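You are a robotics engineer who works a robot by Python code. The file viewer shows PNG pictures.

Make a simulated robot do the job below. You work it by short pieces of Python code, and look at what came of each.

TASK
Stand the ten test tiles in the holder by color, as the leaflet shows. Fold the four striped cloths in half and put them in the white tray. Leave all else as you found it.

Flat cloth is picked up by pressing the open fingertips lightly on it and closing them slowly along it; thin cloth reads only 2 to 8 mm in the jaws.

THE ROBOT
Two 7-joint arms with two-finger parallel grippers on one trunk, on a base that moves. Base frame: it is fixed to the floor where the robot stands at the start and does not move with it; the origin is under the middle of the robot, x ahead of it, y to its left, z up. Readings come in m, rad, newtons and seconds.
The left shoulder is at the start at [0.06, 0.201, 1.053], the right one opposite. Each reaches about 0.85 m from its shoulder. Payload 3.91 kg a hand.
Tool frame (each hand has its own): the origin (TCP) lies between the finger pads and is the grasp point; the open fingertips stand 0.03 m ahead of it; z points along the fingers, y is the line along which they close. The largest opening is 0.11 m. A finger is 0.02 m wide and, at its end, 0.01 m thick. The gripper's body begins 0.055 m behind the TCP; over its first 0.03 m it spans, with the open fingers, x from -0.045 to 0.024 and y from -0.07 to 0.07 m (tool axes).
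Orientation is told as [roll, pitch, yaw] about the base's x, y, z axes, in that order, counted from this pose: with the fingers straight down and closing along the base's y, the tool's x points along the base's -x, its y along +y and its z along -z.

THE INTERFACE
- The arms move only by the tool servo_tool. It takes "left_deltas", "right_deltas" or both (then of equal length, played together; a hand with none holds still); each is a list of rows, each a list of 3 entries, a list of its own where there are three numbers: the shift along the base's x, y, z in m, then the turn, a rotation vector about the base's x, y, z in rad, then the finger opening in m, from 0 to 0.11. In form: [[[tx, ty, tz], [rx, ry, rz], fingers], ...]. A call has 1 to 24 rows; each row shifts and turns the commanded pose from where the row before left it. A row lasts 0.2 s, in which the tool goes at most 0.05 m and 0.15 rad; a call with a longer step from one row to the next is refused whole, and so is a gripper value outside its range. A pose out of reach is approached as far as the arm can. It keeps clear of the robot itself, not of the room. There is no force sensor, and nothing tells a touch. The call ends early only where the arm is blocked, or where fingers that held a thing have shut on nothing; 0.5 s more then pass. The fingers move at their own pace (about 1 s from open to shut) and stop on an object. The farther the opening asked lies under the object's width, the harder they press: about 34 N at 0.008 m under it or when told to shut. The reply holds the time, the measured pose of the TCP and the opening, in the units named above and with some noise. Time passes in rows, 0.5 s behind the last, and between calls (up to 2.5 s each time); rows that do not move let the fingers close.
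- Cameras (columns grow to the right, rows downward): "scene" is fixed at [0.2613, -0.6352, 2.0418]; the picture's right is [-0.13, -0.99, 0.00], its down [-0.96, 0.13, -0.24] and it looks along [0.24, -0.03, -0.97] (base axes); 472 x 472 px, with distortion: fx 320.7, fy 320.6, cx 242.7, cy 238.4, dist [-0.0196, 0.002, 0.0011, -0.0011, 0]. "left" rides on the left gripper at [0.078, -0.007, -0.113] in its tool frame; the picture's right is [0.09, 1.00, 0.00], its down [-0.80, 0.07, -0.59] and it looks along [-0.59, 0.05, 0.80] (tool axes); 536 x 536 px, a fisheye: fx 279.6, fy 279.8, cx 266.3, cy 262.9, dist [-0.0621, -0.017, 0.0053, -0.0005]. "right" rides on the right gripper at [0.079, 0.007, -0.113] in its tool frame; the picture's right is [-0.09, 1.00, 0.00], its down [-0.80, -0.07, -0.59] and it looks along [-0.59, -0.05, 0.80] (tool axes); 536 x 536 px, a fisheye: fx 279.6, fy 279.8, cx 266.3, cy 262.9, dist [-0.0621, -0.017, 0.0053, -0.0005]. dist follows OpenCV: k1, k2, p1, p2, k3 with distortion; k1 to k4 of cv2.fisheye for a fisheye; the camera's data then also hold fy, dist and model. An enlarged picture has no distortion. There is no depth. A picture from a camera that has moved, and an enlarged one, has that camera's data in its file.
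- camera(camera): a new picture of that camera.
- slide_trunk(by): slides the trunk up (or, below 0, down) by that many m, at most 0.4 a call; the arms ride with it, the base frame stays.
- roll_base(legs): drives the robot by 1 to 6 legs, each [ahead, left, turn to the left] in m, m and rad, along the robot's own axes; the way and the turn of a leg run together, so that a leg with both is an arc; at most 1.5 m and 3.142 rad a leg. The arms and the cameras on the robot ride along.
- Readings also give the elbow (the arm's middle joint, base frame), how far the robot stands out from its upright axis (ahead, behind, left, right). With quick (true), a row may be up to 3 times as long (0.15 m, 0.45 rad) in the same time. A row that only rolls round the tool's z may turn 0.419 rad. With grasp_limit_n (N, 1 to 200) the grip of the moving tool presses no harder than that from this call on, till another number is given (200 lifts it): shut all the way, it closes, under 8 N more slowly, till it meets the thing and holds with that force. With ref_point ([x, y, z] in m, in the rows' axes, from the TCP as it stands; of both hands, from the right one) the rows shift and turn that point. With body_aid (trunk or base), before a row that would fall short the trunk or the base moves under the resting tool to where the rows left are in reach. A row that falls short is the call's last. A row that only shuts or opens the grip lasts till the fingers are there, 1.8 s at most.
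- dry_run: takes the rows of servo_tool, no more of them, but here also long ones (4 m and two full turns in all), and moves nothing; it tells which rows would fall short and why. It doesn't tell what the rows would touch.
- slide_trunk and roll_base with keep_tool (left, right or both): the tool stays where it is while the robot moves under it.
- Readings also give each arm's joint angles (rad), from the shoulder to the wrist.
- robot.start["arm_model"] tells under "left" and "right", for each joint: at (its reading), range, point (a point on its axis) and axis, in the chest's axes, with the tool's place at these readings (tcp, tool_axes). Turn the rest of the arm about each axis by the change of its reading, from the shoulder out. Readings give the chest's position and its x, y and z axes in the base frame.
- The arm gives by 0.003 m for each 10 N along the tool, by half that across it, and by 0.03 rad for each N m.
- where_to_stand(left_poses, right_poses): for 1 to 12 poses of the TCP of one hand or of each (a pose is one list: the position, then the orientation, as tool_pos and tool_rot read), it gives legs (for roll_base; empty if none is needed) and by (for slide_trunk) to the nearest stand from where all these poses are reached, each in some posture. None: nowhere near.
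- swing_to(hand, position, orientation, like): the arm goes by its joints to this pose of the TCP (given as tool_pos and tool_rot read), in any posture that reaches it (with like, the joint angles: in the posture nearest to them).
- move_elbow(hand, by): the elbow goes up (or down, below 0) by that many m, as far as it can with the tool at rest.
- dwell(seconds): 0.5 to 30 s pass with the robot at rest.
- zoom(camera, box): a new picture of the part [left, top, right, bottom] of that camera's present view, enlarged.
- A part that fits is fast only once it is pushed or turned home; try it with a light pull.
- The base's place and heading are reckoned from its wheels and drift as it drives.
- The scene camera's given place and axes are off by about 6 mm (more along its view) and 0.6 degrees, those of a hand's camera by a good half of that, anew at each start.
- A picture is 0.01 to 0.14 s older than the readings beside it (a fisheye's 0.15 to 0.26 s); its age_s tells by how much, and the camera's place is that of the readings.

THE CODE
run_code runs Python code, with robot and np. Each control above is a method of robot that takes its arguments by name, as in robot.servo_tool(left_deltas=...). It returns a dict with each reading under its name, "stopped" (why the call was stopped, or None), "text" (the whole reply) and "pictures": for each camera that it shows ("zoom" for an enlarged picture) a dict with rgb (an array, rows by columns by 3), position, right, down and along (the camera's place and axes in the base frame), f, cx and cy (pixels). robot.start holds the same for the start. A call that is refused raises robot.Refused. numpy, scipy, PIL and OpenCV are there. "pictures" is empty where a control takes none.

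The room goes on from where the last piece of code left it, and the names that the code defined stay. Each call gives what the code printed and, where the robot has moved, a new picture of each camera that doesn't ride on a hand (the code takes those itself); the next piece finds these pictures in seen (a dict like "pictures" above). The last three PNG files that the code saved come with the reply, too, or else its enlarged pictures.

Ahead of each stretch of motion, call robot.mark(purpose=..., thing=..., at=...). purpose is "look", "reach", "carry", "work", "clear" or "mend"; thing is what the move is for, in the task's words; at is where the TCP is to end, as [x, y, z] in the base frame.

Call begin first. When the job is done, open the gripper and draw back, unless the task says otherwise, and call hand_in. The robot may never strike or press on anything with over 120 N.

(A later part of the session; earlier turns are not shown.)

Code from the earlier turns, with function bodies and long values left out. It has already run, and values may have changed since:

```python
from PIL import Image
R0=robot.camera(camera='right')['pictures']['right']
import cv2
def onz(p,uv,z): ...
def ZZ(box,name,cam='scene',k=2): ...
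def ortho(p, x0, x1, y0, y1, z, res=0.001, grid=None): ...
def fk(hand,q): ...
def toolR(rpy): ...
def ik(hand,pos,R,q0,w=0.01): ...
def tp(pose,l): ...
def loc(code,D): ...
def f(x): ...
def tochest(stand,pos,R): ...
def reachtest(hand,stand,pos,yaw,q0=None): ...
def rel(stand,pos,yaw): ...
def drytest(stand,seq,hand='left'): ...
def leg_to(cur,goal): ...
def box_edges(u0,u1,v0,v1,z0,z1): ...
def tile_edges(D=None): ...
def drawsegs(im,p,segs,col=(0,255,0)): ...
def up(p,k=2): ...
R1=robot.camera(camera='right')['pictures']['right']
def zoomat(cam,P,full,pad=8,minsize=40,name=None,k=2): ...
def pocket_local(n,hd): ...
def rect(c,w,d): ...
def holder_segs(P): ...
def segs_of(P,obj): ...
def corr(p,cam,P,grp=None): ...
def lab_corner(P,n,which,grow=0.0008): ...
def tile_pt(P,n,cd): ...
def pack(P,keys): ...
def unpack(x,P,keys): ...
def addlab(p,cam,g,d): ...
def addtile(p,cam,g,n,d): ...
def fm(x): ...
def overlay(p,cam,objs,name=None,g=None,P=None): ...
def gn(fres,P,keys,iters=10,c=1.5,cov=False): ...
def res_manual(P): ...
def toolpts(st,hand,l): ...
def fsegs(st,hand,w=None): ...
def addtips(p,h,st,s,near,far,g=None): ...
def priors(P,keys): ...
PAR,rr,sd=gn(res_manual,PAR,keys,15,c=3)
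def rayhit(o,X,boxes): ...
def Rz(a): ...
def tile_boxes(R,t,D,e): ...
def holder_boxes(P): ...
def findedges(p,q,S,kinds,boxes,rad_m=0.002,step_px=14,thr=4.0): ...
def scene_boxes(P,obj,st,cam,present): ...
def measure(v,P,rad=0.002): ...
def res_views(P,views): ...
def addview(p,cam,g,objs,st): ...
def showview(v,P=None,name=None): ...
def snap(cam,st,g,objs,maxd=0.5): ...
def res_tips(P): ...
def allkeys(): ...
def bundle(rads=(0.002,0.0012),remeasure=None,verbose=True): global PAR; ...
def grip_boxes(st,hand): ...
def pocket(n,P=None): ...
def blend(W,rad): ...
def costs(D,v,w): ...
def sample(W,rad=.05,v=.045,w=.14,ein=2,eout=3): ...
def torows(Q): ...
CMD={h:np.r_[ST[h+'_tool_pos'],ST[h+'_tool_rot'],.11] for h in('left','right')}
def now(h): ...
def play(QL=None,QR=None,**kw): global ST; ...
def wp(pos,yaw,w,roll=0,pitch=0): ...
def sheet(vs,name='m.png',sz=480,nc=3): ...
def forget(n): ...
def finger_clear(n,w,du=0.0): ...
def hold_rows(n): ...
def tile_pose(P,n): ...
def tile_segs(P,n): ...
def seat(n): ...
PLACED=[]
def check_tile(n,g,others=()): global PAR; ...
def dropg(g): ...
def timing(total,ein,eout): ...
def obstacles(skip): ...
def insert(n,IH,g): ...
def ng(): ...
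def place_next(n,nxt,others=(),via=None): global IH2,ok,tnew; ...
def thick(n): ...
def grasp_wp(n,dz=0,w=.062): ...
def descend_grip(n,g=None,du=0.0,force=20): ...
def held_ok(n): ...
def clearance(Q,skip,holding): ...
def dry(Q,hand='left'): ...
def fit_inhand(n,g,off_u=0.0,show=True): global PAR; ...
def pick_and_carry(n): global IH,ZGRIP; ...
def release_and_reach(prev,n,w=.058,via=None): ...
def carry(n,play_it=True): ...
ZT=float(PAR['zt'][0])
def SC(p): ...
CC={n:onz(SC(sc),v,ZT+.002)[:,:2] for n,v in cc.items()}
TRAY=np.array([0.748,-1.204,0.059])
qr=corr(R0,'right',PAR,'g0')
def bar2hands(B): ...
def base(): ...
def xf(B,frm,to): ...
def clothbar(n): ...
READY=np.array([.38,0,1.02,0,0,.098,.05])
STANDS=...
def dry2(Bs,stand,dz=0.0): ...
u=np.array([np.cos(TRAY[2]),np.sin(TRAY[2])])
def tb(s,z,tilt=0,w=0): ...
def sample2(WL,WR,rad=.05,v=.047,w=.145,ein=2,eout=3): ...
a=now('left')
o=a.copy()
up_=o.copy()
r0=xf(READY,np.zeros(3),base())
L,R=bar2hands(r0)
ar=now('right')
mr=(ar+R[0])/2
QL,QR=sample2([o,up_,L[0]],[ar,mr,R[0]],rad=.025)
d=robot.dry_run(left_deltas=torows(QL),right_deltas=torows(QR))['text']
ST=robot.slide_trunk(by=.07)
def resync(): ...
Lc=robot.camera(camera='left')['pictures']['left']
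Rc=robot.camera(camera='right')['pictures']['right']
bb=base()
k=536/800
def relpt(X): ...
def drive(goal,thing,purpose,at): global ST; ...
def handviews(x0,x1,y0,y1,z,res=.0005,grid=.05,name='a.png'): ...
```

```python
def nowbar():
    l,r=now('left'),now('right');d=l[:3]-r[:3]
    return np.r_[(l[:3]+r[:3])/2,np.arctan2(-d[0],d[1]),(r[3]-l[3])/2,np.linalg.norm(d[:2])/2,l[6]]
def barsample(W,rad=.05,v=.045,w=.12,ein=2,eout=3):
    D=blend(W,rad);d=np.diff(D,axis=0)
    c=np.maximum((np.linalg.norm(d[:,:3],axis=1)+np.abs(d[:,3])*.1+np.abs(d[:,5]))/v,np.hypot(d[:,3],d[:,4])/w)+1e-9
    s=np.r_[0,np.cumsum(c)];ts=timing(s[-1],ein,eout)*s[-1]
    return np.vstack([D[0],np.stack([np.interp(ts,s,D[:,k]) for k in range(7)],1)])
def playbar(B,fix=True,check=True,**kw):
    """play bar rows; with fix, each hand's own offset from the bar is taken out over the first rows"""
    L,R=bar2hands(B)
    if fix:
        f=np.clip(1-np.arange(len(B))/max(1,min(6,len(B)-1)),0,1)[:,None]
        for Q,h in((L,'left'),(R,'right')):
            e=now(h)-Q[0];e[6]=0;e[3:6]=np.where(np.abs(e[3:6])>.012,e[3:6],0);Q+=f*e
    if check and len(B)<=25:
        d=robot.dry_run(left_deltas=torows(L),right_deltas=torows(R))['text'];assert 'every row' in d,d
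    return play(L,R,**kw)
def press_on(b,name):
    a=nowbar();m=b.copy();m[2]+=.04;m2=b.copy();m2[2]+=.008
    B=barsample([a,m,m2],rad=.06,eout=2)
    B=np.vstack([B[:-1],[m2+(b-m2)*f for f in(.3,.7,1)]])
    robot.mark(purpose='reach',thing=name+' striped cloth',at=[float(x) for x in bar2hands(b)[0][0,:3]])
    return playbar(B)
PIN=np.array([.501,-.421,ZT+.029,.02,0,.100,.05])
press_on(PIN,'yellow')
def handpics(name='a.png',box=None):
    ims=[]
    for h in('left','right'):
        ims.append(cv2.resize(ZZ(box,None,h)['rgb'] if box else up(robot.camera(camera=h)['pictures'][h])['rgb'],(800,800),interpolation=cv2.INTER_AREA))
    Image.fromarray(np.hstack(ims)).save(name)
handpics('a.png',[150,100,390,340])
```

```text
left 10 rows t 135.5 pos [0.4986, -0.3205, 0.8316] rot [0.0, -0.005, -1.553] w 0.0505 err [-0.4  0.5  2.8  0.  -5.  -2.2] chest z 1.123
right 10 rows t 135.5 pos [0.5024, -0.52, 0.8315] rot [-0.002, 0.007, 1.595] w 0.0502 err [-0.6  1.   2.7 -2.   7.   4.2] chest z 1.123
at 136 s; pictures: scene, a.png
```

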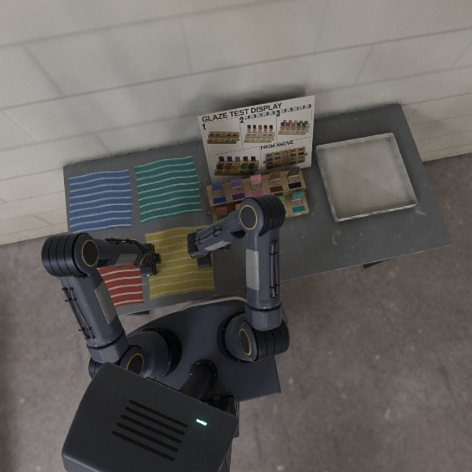

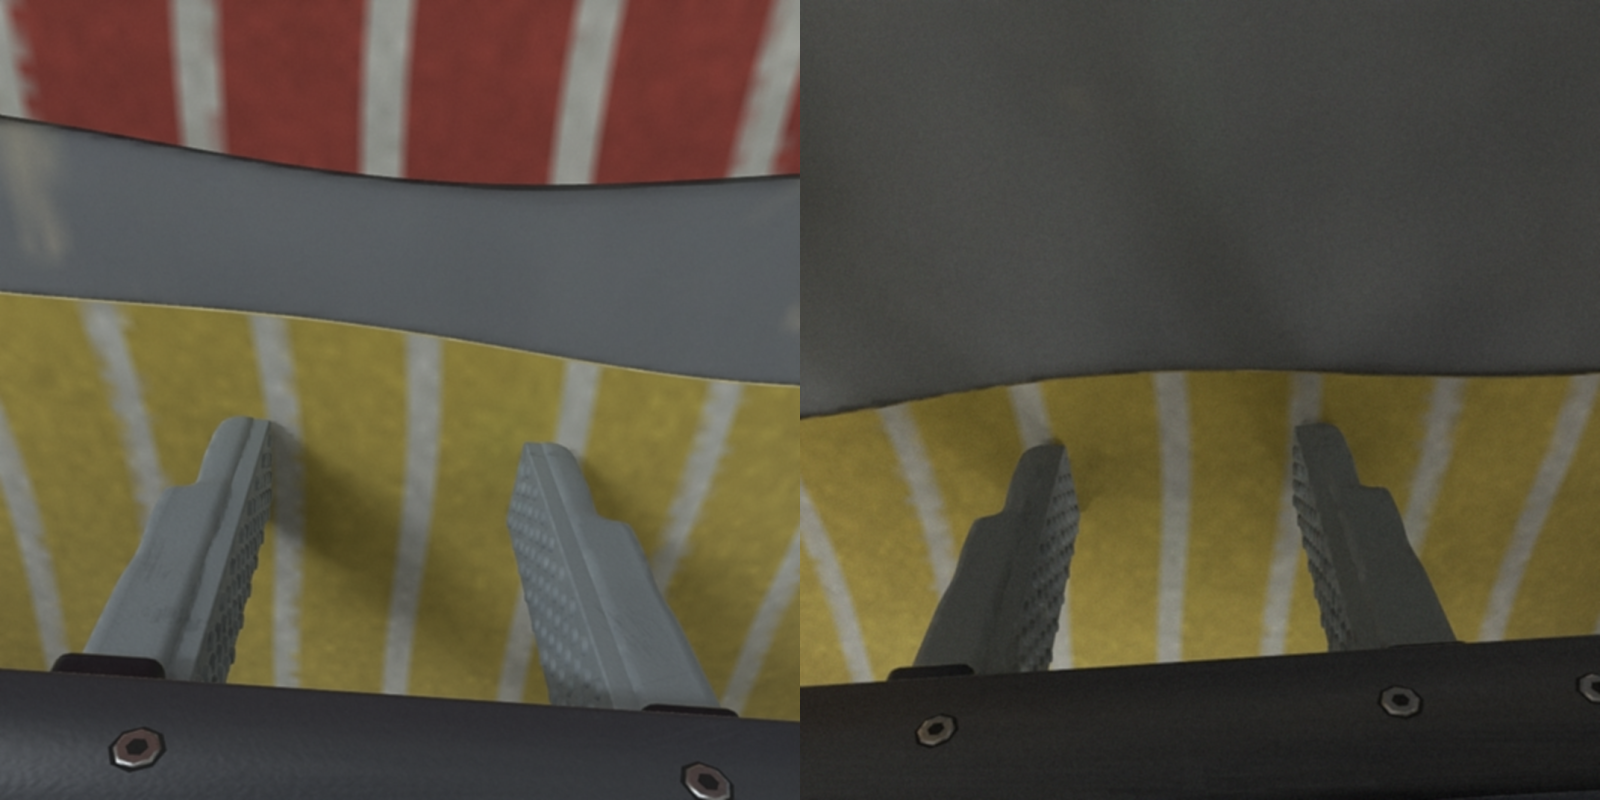

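```python
def pinch(name,w0=.05):
    global ST
    ws=list(np.arange(w0-.005,.0125,-.005))
    rows=[[[0,0,-.00003],[0,0,0],float(w)] for w in ws]+[[[0,0,0],[0,0,0],0.0]]
    robot.mark(purpose='work',thing=name+' striped cloth',at=[float(x) for x in ST['left_tool_pos']])
    ST=robot.servo_tool(left_deltas=rows,right_deltas=rows,grasp_limit_n=25)
    for h in CMD: CMD[h][6]=0.0;CMD[h][2]-=.00003*len(ws)
    print(ST['stopped'],ST['clock'],ST['left_width'],ST['right_width'],ST['left_tool_pos'],ST['right_tool_pos'])
pinch('yellow')
handpics('a.png',[130,80,410,360])
_=ZZ([135,215,225,305],'b.png')
```

```text
None 140.1 0.0023 0.0026 [0.4975, -0.3209, 0.8316] [0.5044, -0.5196, 0.8317]
at 140 s; pictures: scene, a.png, b.png
```

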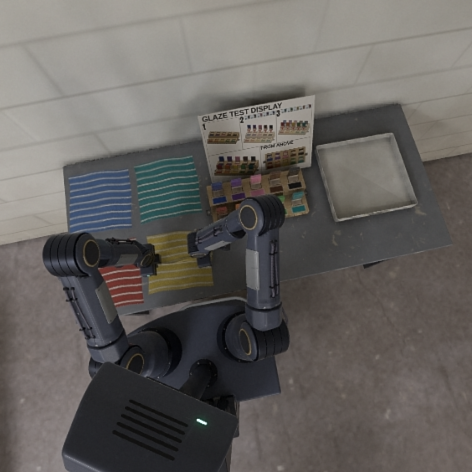

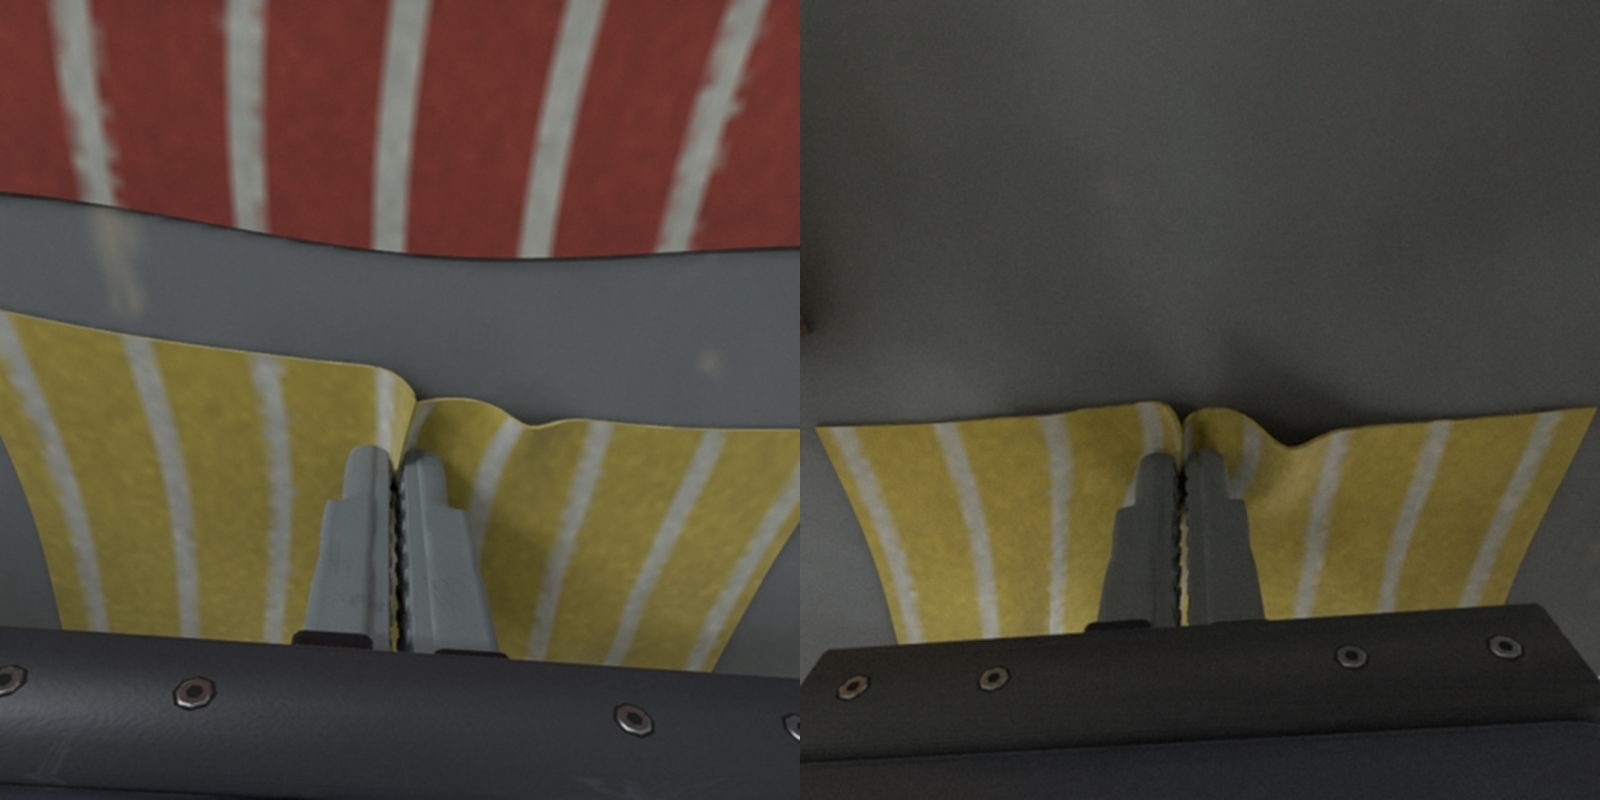

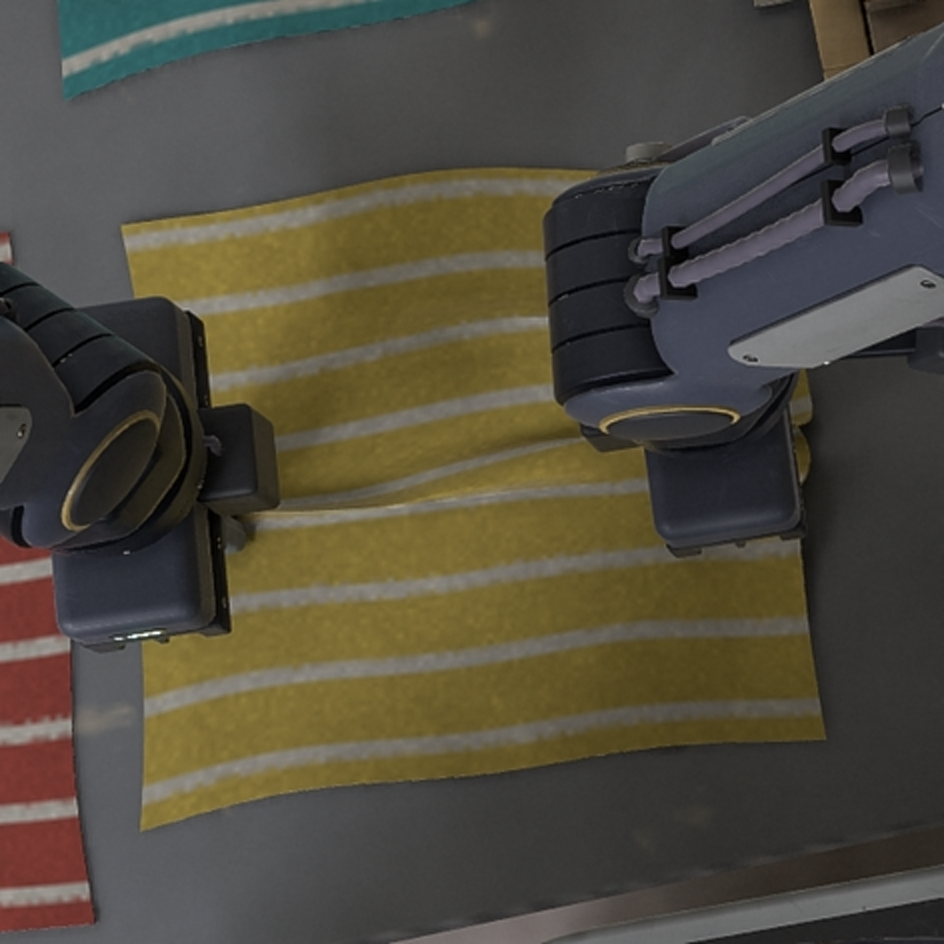

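```python
handpics('a.png',[225,170,325,270])
_=ZZ([155,245,205,295],'b.png')
HV=handviews(.35,.66,-.58,-.26,ZT+.002,res=.0004,name='c.png')
```

```text
at 140 s; pictures: a.png, b.png, c.png
```

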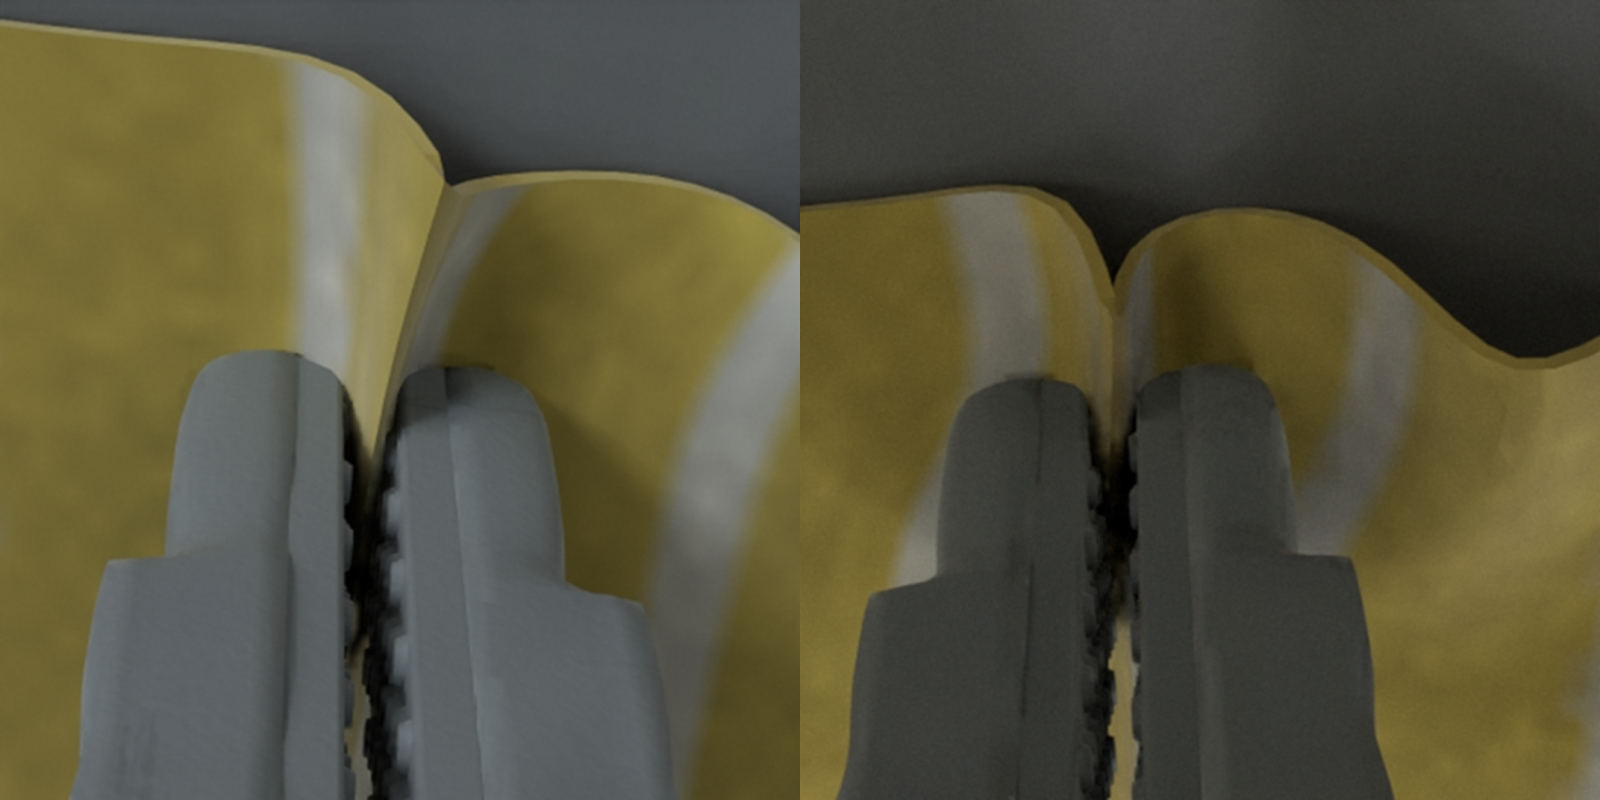

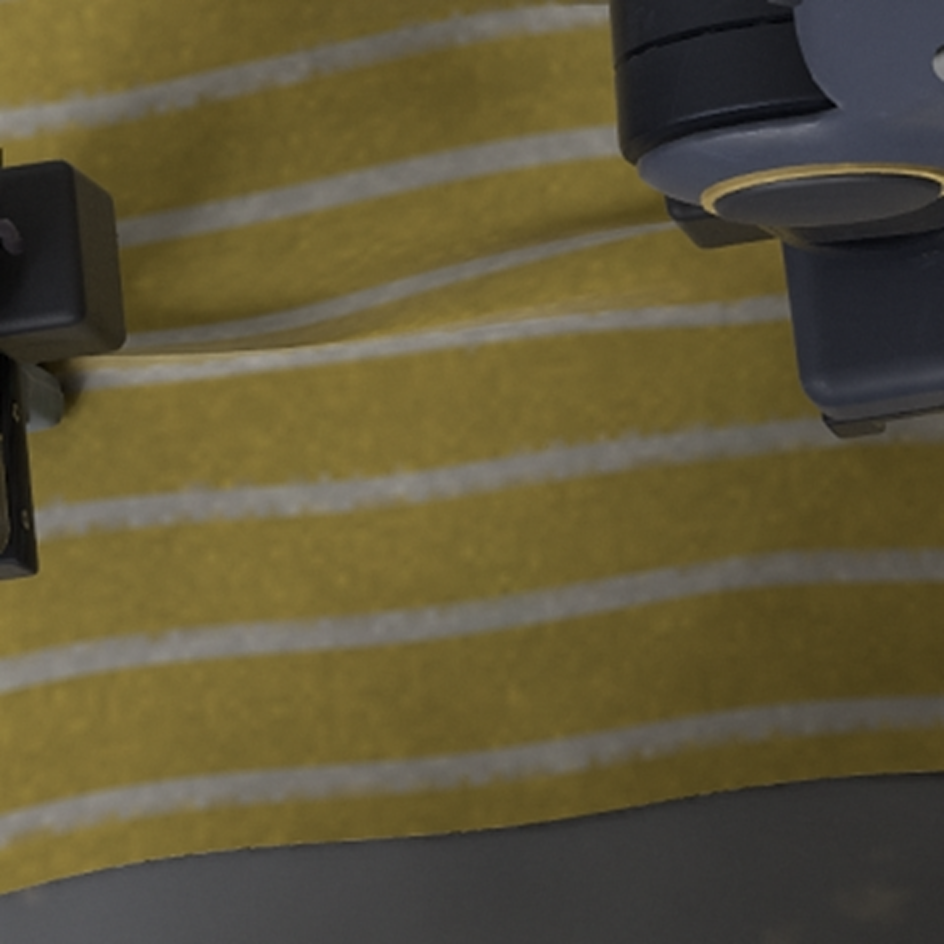

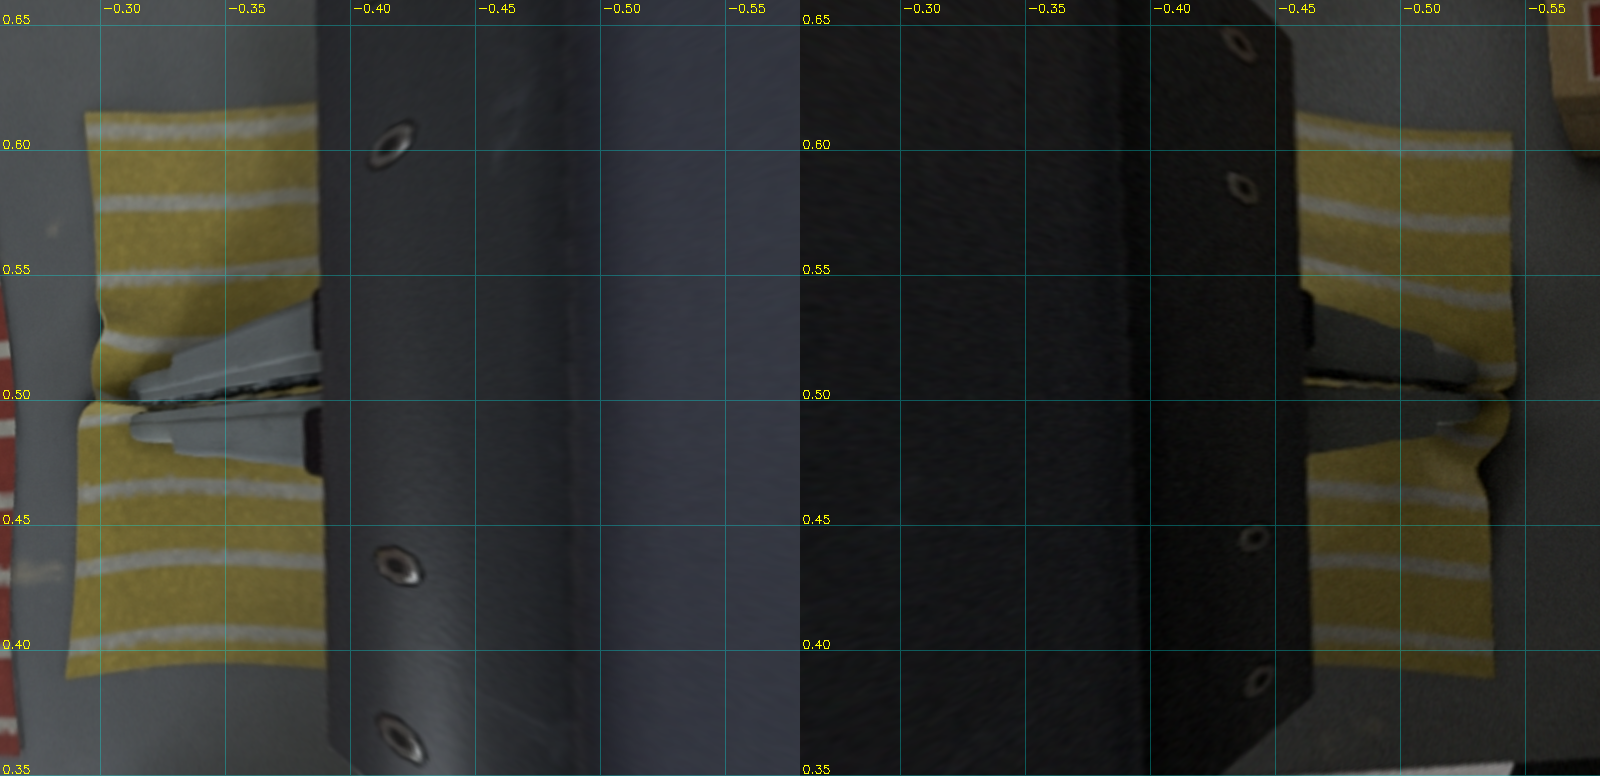

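```python
robot.mark(purpose='mend',thing='yellow striped cloth',at=[.492,-.52,.829])
rows=[[[0,0,.0002],[0,0,0],w] for w in(.015,.027,.039,.05)]+[[[0,0,.0003],[0,0,0],.05],[[0,0,.004],[0,0,0],.05],[[-.004,0,.005],[0,0,0],.05],[[-.004,0,.001],[0,0,0],.05]]
ST=robot.servo_tool(right_deltas=rows)
CMD['right'][:3]+=np.sum([r[0] for r in rows],0);CMD['right'][6]=.05
print(ST['stopped'],ST['left_width'],ST['right_width'],ST['left_tool_pos'],ST['right_tool_pos'],CMD['right'])
handpics('a.png',[130,80,410,360])
HV=handviews(.35,.66,-.58,-.26,ZT+.002,res=.0004,name='c.png')
_=ZZ([135,215,225,305],'b.png')
```

```text
None 0.0023 0.0502 [0.4975, -0.3209, 0.8316] [0.4951, -0.5205, 0.8403] [ 0.495  -0.521   0.8397  0.      0.      1.5908  0.05  ]
at 143 s; pictures: scene, a.png, c.png, b.png
```

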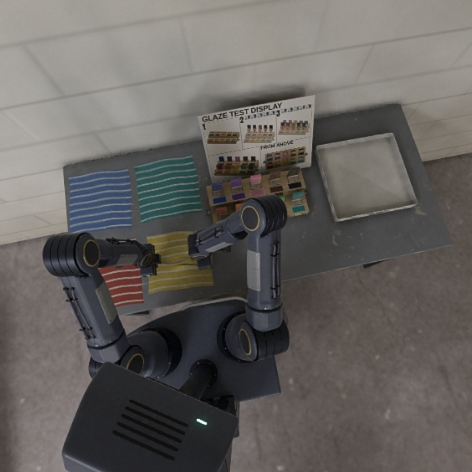

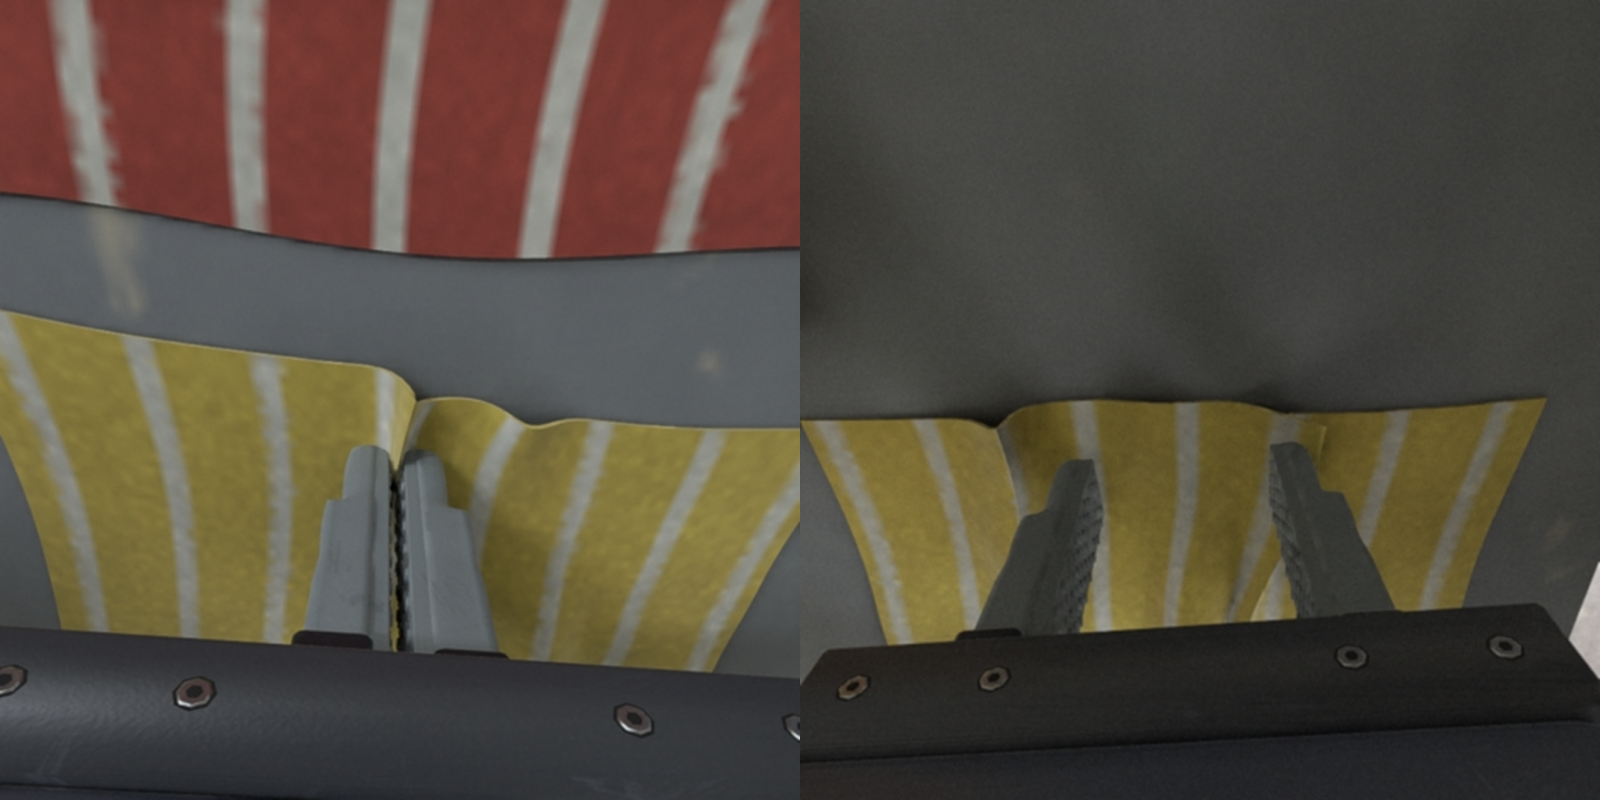

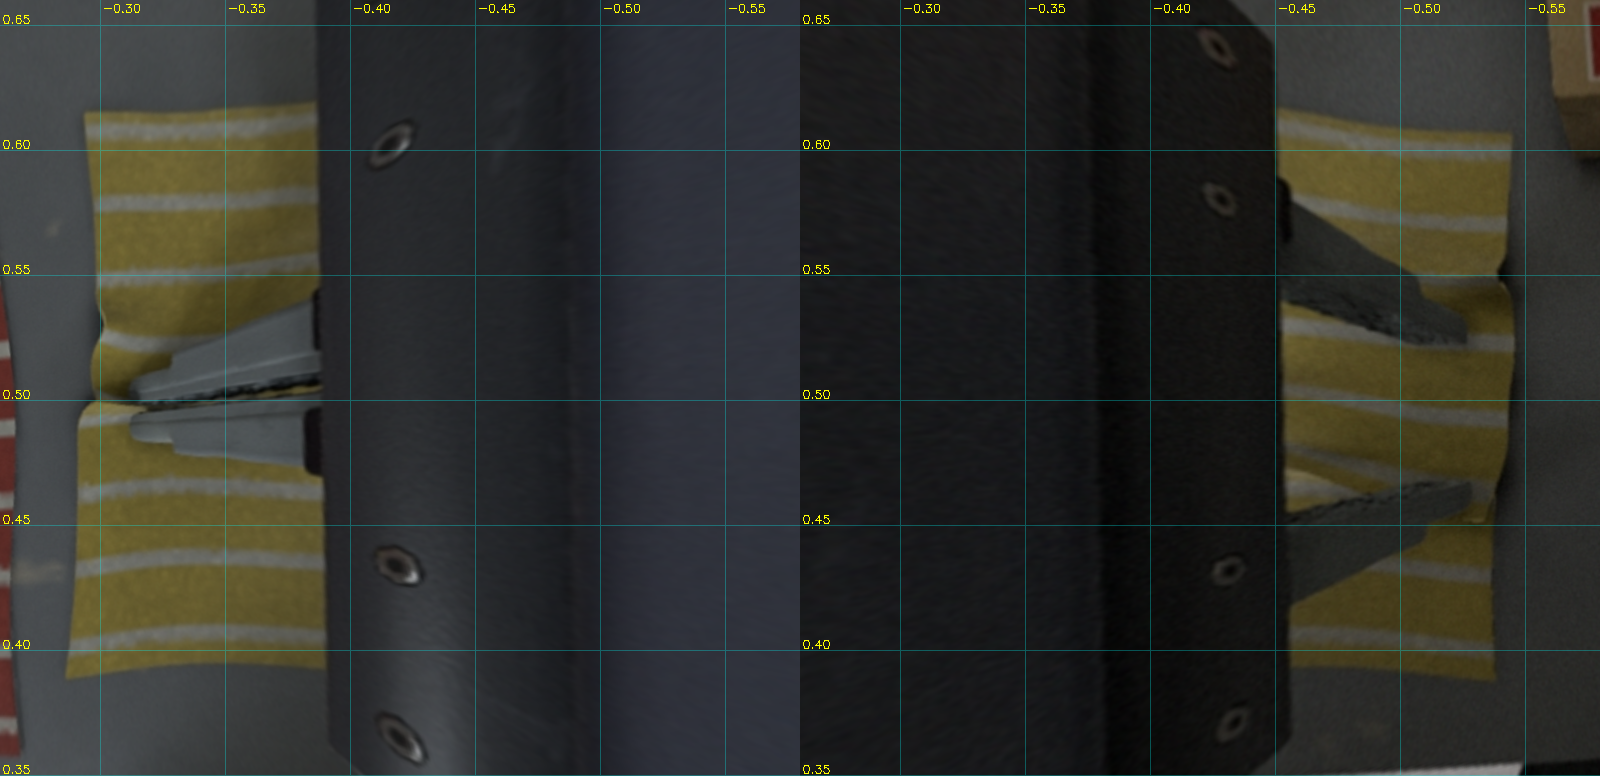

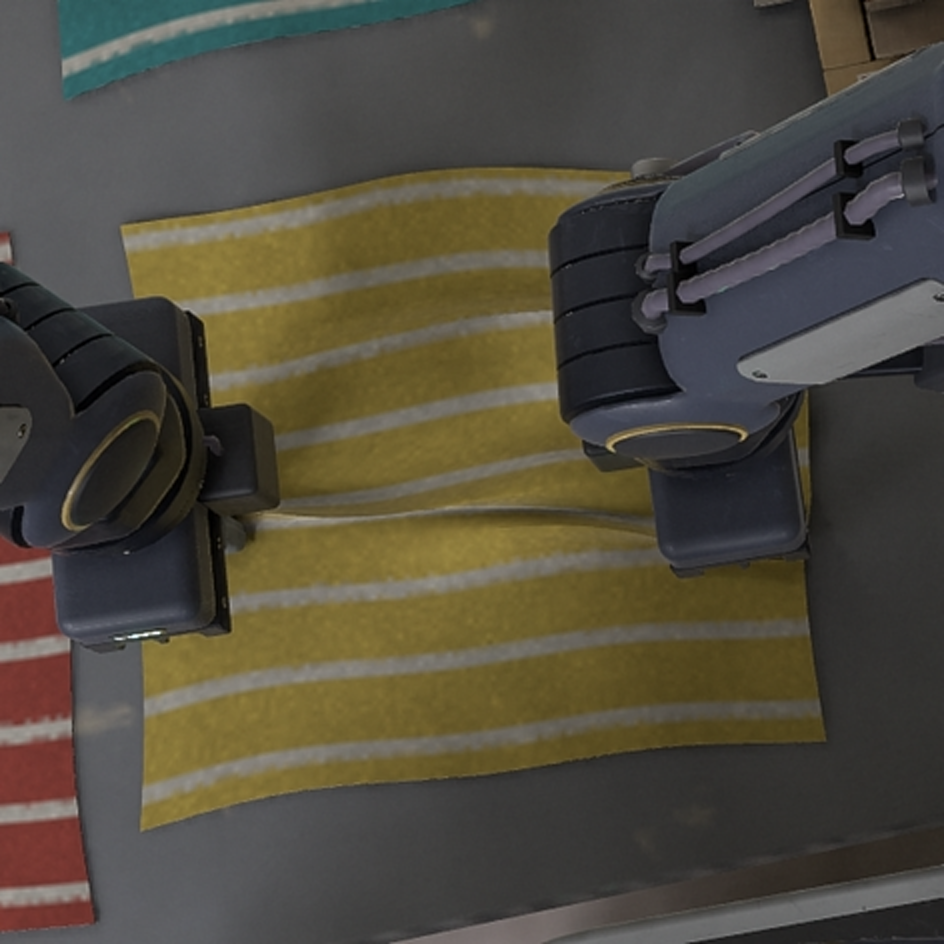

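```python
a=CMD['right'].copy();b=a.copy();b[0]=.480;b[2]=ZT+.029
m=b.copy();m[2]=a[2]+.003
Q=np.array([a,(a+m)/2+[0,0,.002,0,0,0,0],m,m+(b-m)*.45,m+(b-m)*.8,b])
robot.mark(purpose='mend',thing='yellow striped cloth',at=[float(x) for x in b[:3]])
play(None,Q)
rows=[[[0,0,-.00003],[0,0,0],float(w)] for w in np.arange(.045,.0125,-.005)]+[[[0,0,0],[0,0,0],0.0]]
ST=robot.servo_tool(right_deltas=rows);CMD['right'][6]=0
print(ST['stopped'],ST['clock'],ST['left_width'],ST['right_width'],ST['left_tool_pos'],ST['right_tool_pos'])
handpics('a.png',[130,80,410,360])
handpics('c.png',[225,170,325,270])
_=ZZ([135,215,225,305],'b.png')
```

```text
right 5 rows t 144.6 pos [0.4796, -0.5207, 0.8319] rot [0.005, 0.0, 1.599] w 0.0505 err [-0.4  0.3  3.1  5.   0.   8.2] chest z 1.1237
None 149.1 0.0023 0.003 [0.4976, -0.3209, 0.8316] [0.4797, -0.5184, 0.8323]
at 149 s; pictures: scene, a.png, c.png, b.png
```

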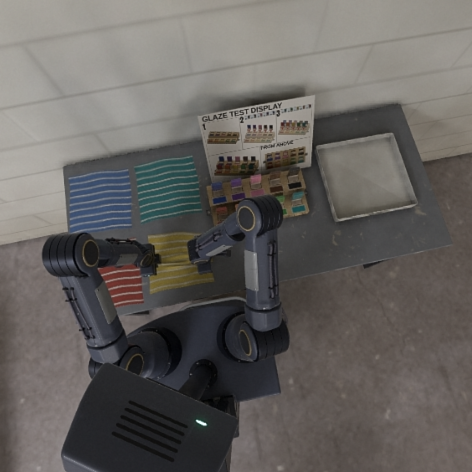

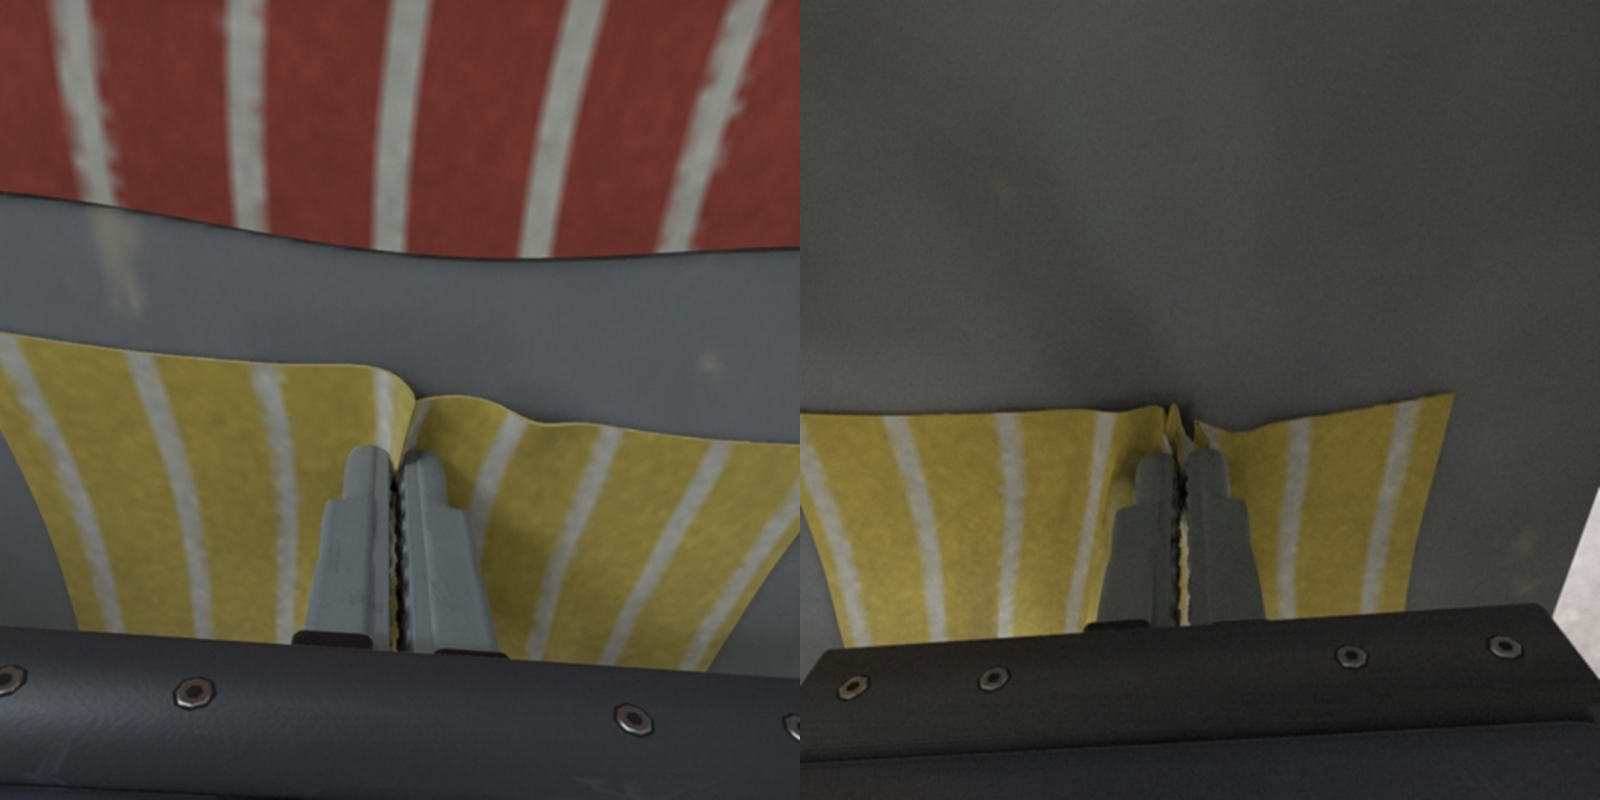

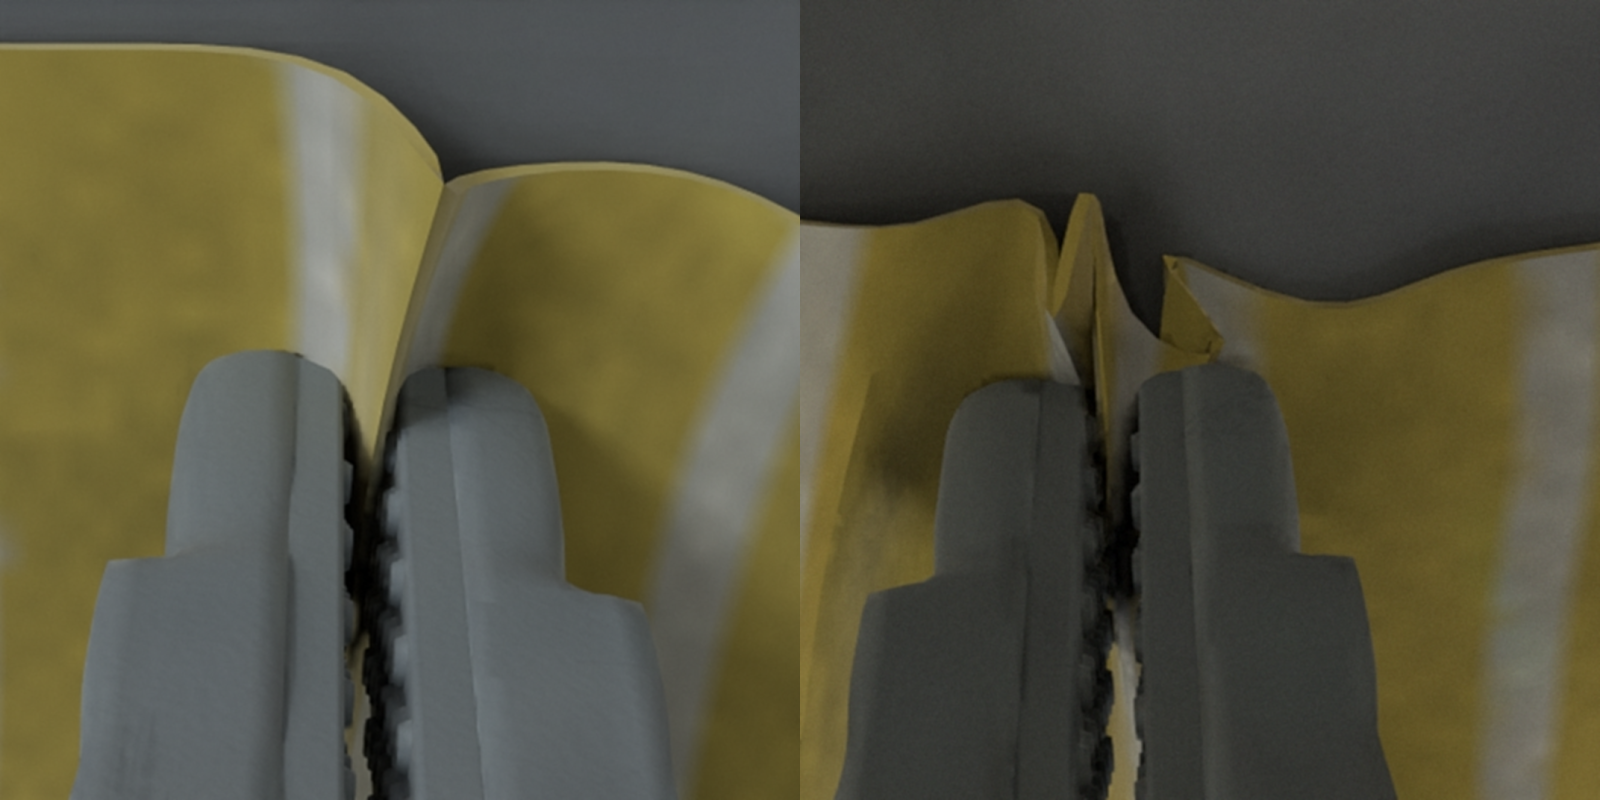

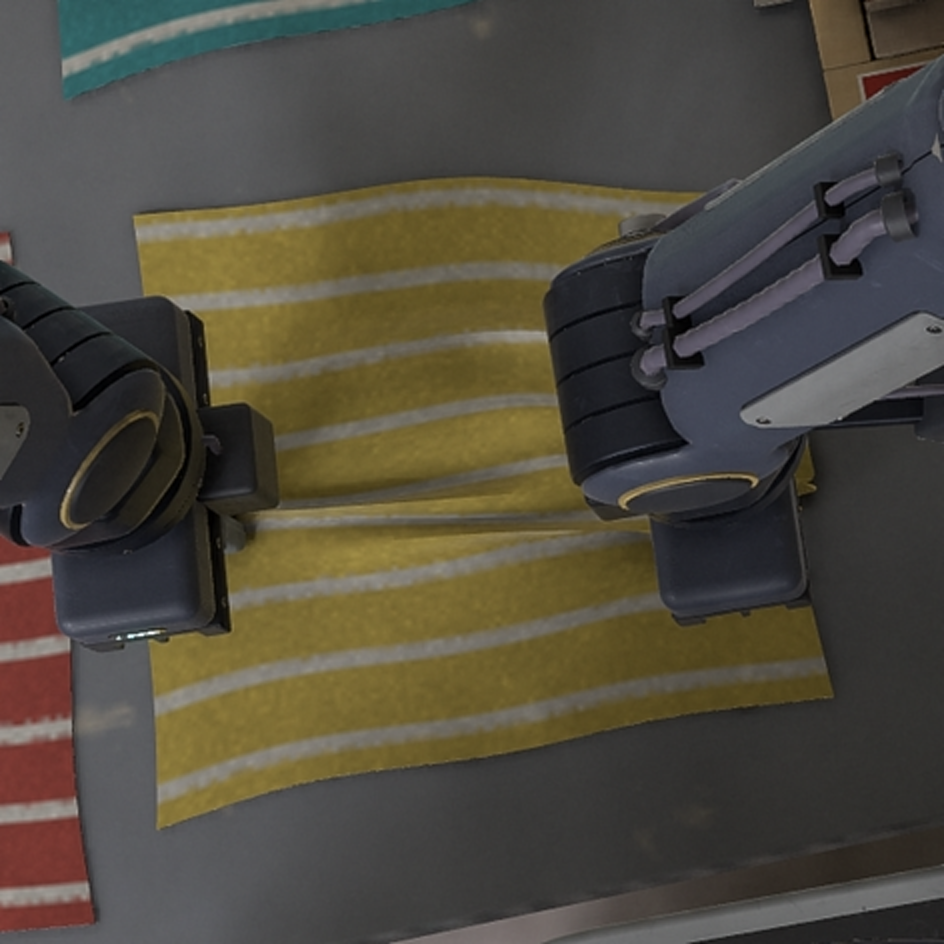

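```python
HV=handviews(.35,.72,-.58,-.26,ZT+.002,res=.0004,name='c.png')
```

```text
at 149 s; pictures: c.png
```

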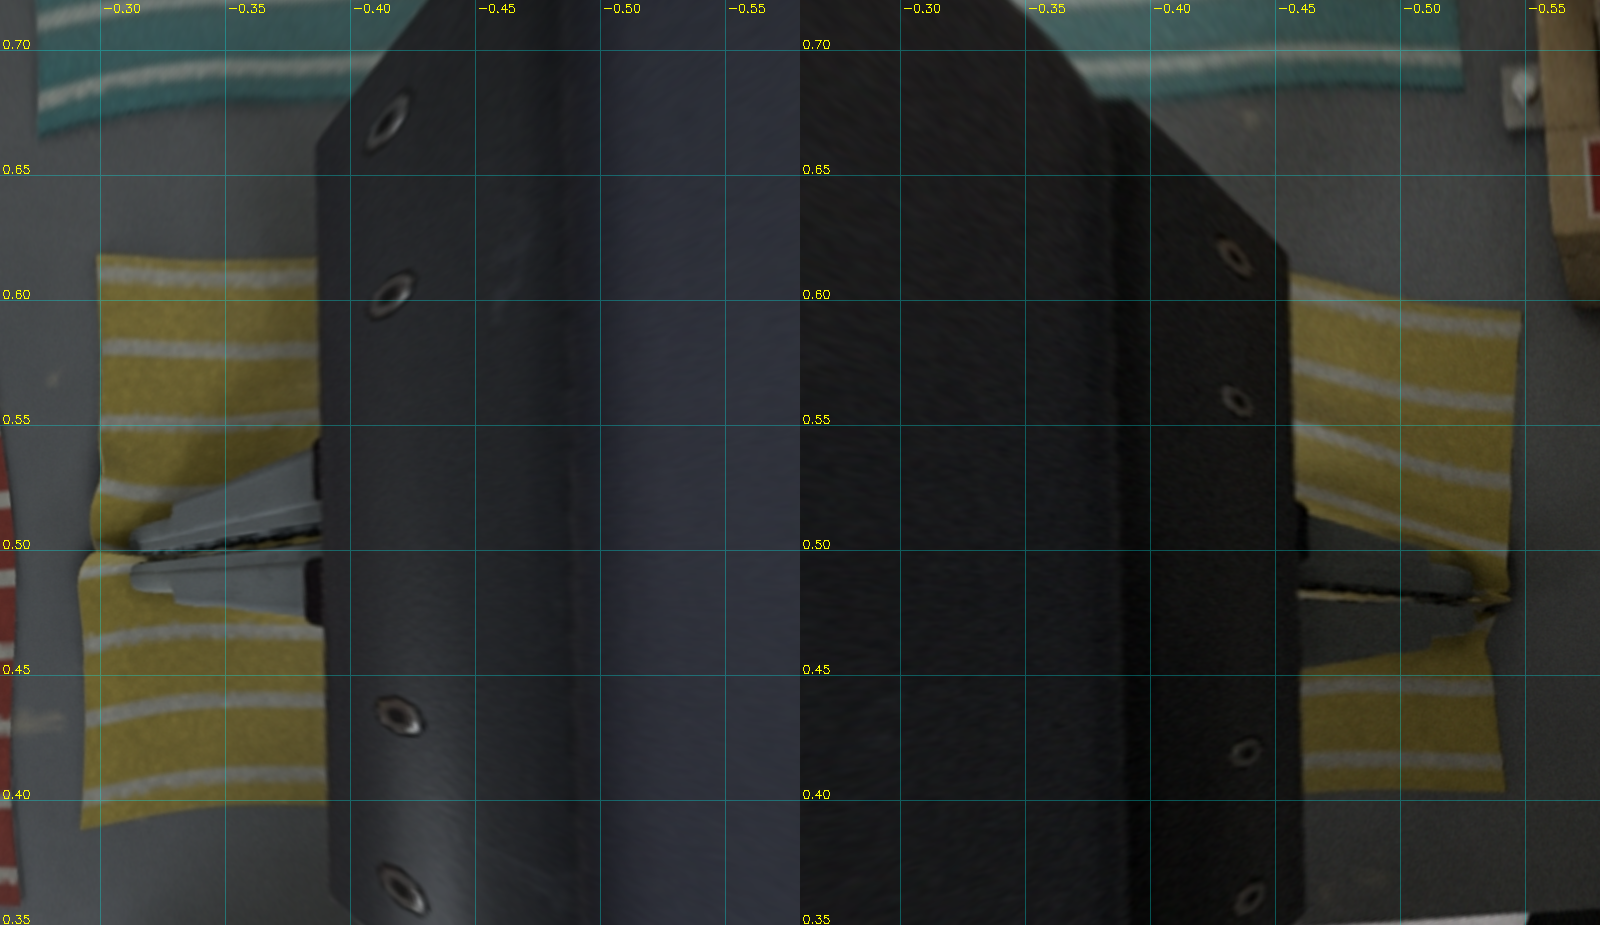

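```python
def P7(h,x,z,w,y=None):
    c=CMD[h].copy();c[0]=x;c[2]=ZT+.03+z;c[6]=w
    if y is not None:c[1]=y
    return c
Qs={}
for h,x0,x1,dx in(('left',CMD['left'][0],.590,.041),('right',CMD['right'][0],.571,.072)):
    seq=[CMD[h].copy(),P7(h,x0,.006,0.0),P7(h,x0,.006,.02),P7(h,x0,.018,.02),P7(h,x0+.008,.028,.02),P7(h,x0*.55+x1*.45,.03,.02),P7(h,x1-.012,.022,.02),P7(h,x1-.002,.011,.02),P7(h,x1,.004,.02),P7(h,x1,0,.02)]
    seq+=[P7(h,x1+dx*f,0,.02) for f in(.03,.15,.35,.55,.75,.92,1)]
    seq+=[P7(h,x1+dx,.008,.02),P7(h,x1+dx-.008,.025,.02),P7(h,x1+dx-.04,.04,.025),P7(h,.55,.042,.03),P7(h,.532,.04,.03),P7(h,.528,.04,.03)]
    Qs[h]=np.array(seq)
robot.mark(purpose='mend',thing='yellow striped cloth',at=[.63,-.32,.83])
d=robot.dry_run(left_deltas=torows(Qs['left']),right_deltas=torows(Qs['right']))['text'];print(d);assert 'every row' in d
play(Qs['left'],Qs['right'])
HV=handviews(.35,.72,-.58,-.26,ZT+.002,res=.0004,name='c.png')
_=ZZ([135,205,225,295],'b.png')
```

```text
every row is in reach
Traceback (most recent call last):
  File "code65", line 14, in <module>
    play(Qs['left'],Qs['right'])
    ~~~~^^^^^^^^^^^^^^^^^^^^^^^^
  File "code26", line 63, in play
    ST=robot.servo_tool(**{h+'_deltas':r[a:b] for h,r in rows.items()},**kw)
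Refused: row 20 steps farther than a row can; nothing moved
at 149 s; pictures: scene
```

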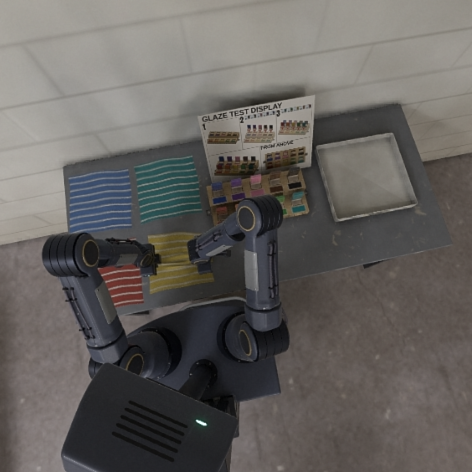

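```python
for h in Qs: Qs[h][20,0]=.56;Qs[h][21,0]=.535
play(Qs['left'],Qs['right'])
HV=handviews(.35,.72,-.58,-.26,ZT+.002,res=.0004,name='c.png')
_=ZZ([135,205,225,295],'b.png')
```

```text
left 22 rows t 154.4 pos [0.5279, -0.3206, 0.8697] rot [0.002, -0.004, -1.55] w 0.0304 err [-0.1  0.4 -0.1  2.  -4.   0.8] chest z 1.1225
right 22 rows t 154.4 pos [0.5278, -0.5201, 0.8695] rot [-0.002, 0.0, 1.6] w 0.03 err [-0.2  0.9 -0.3 -2.   0.   9.2] chest z 1.1225
at 154 s; pictures: scene, c.png, b.png
```

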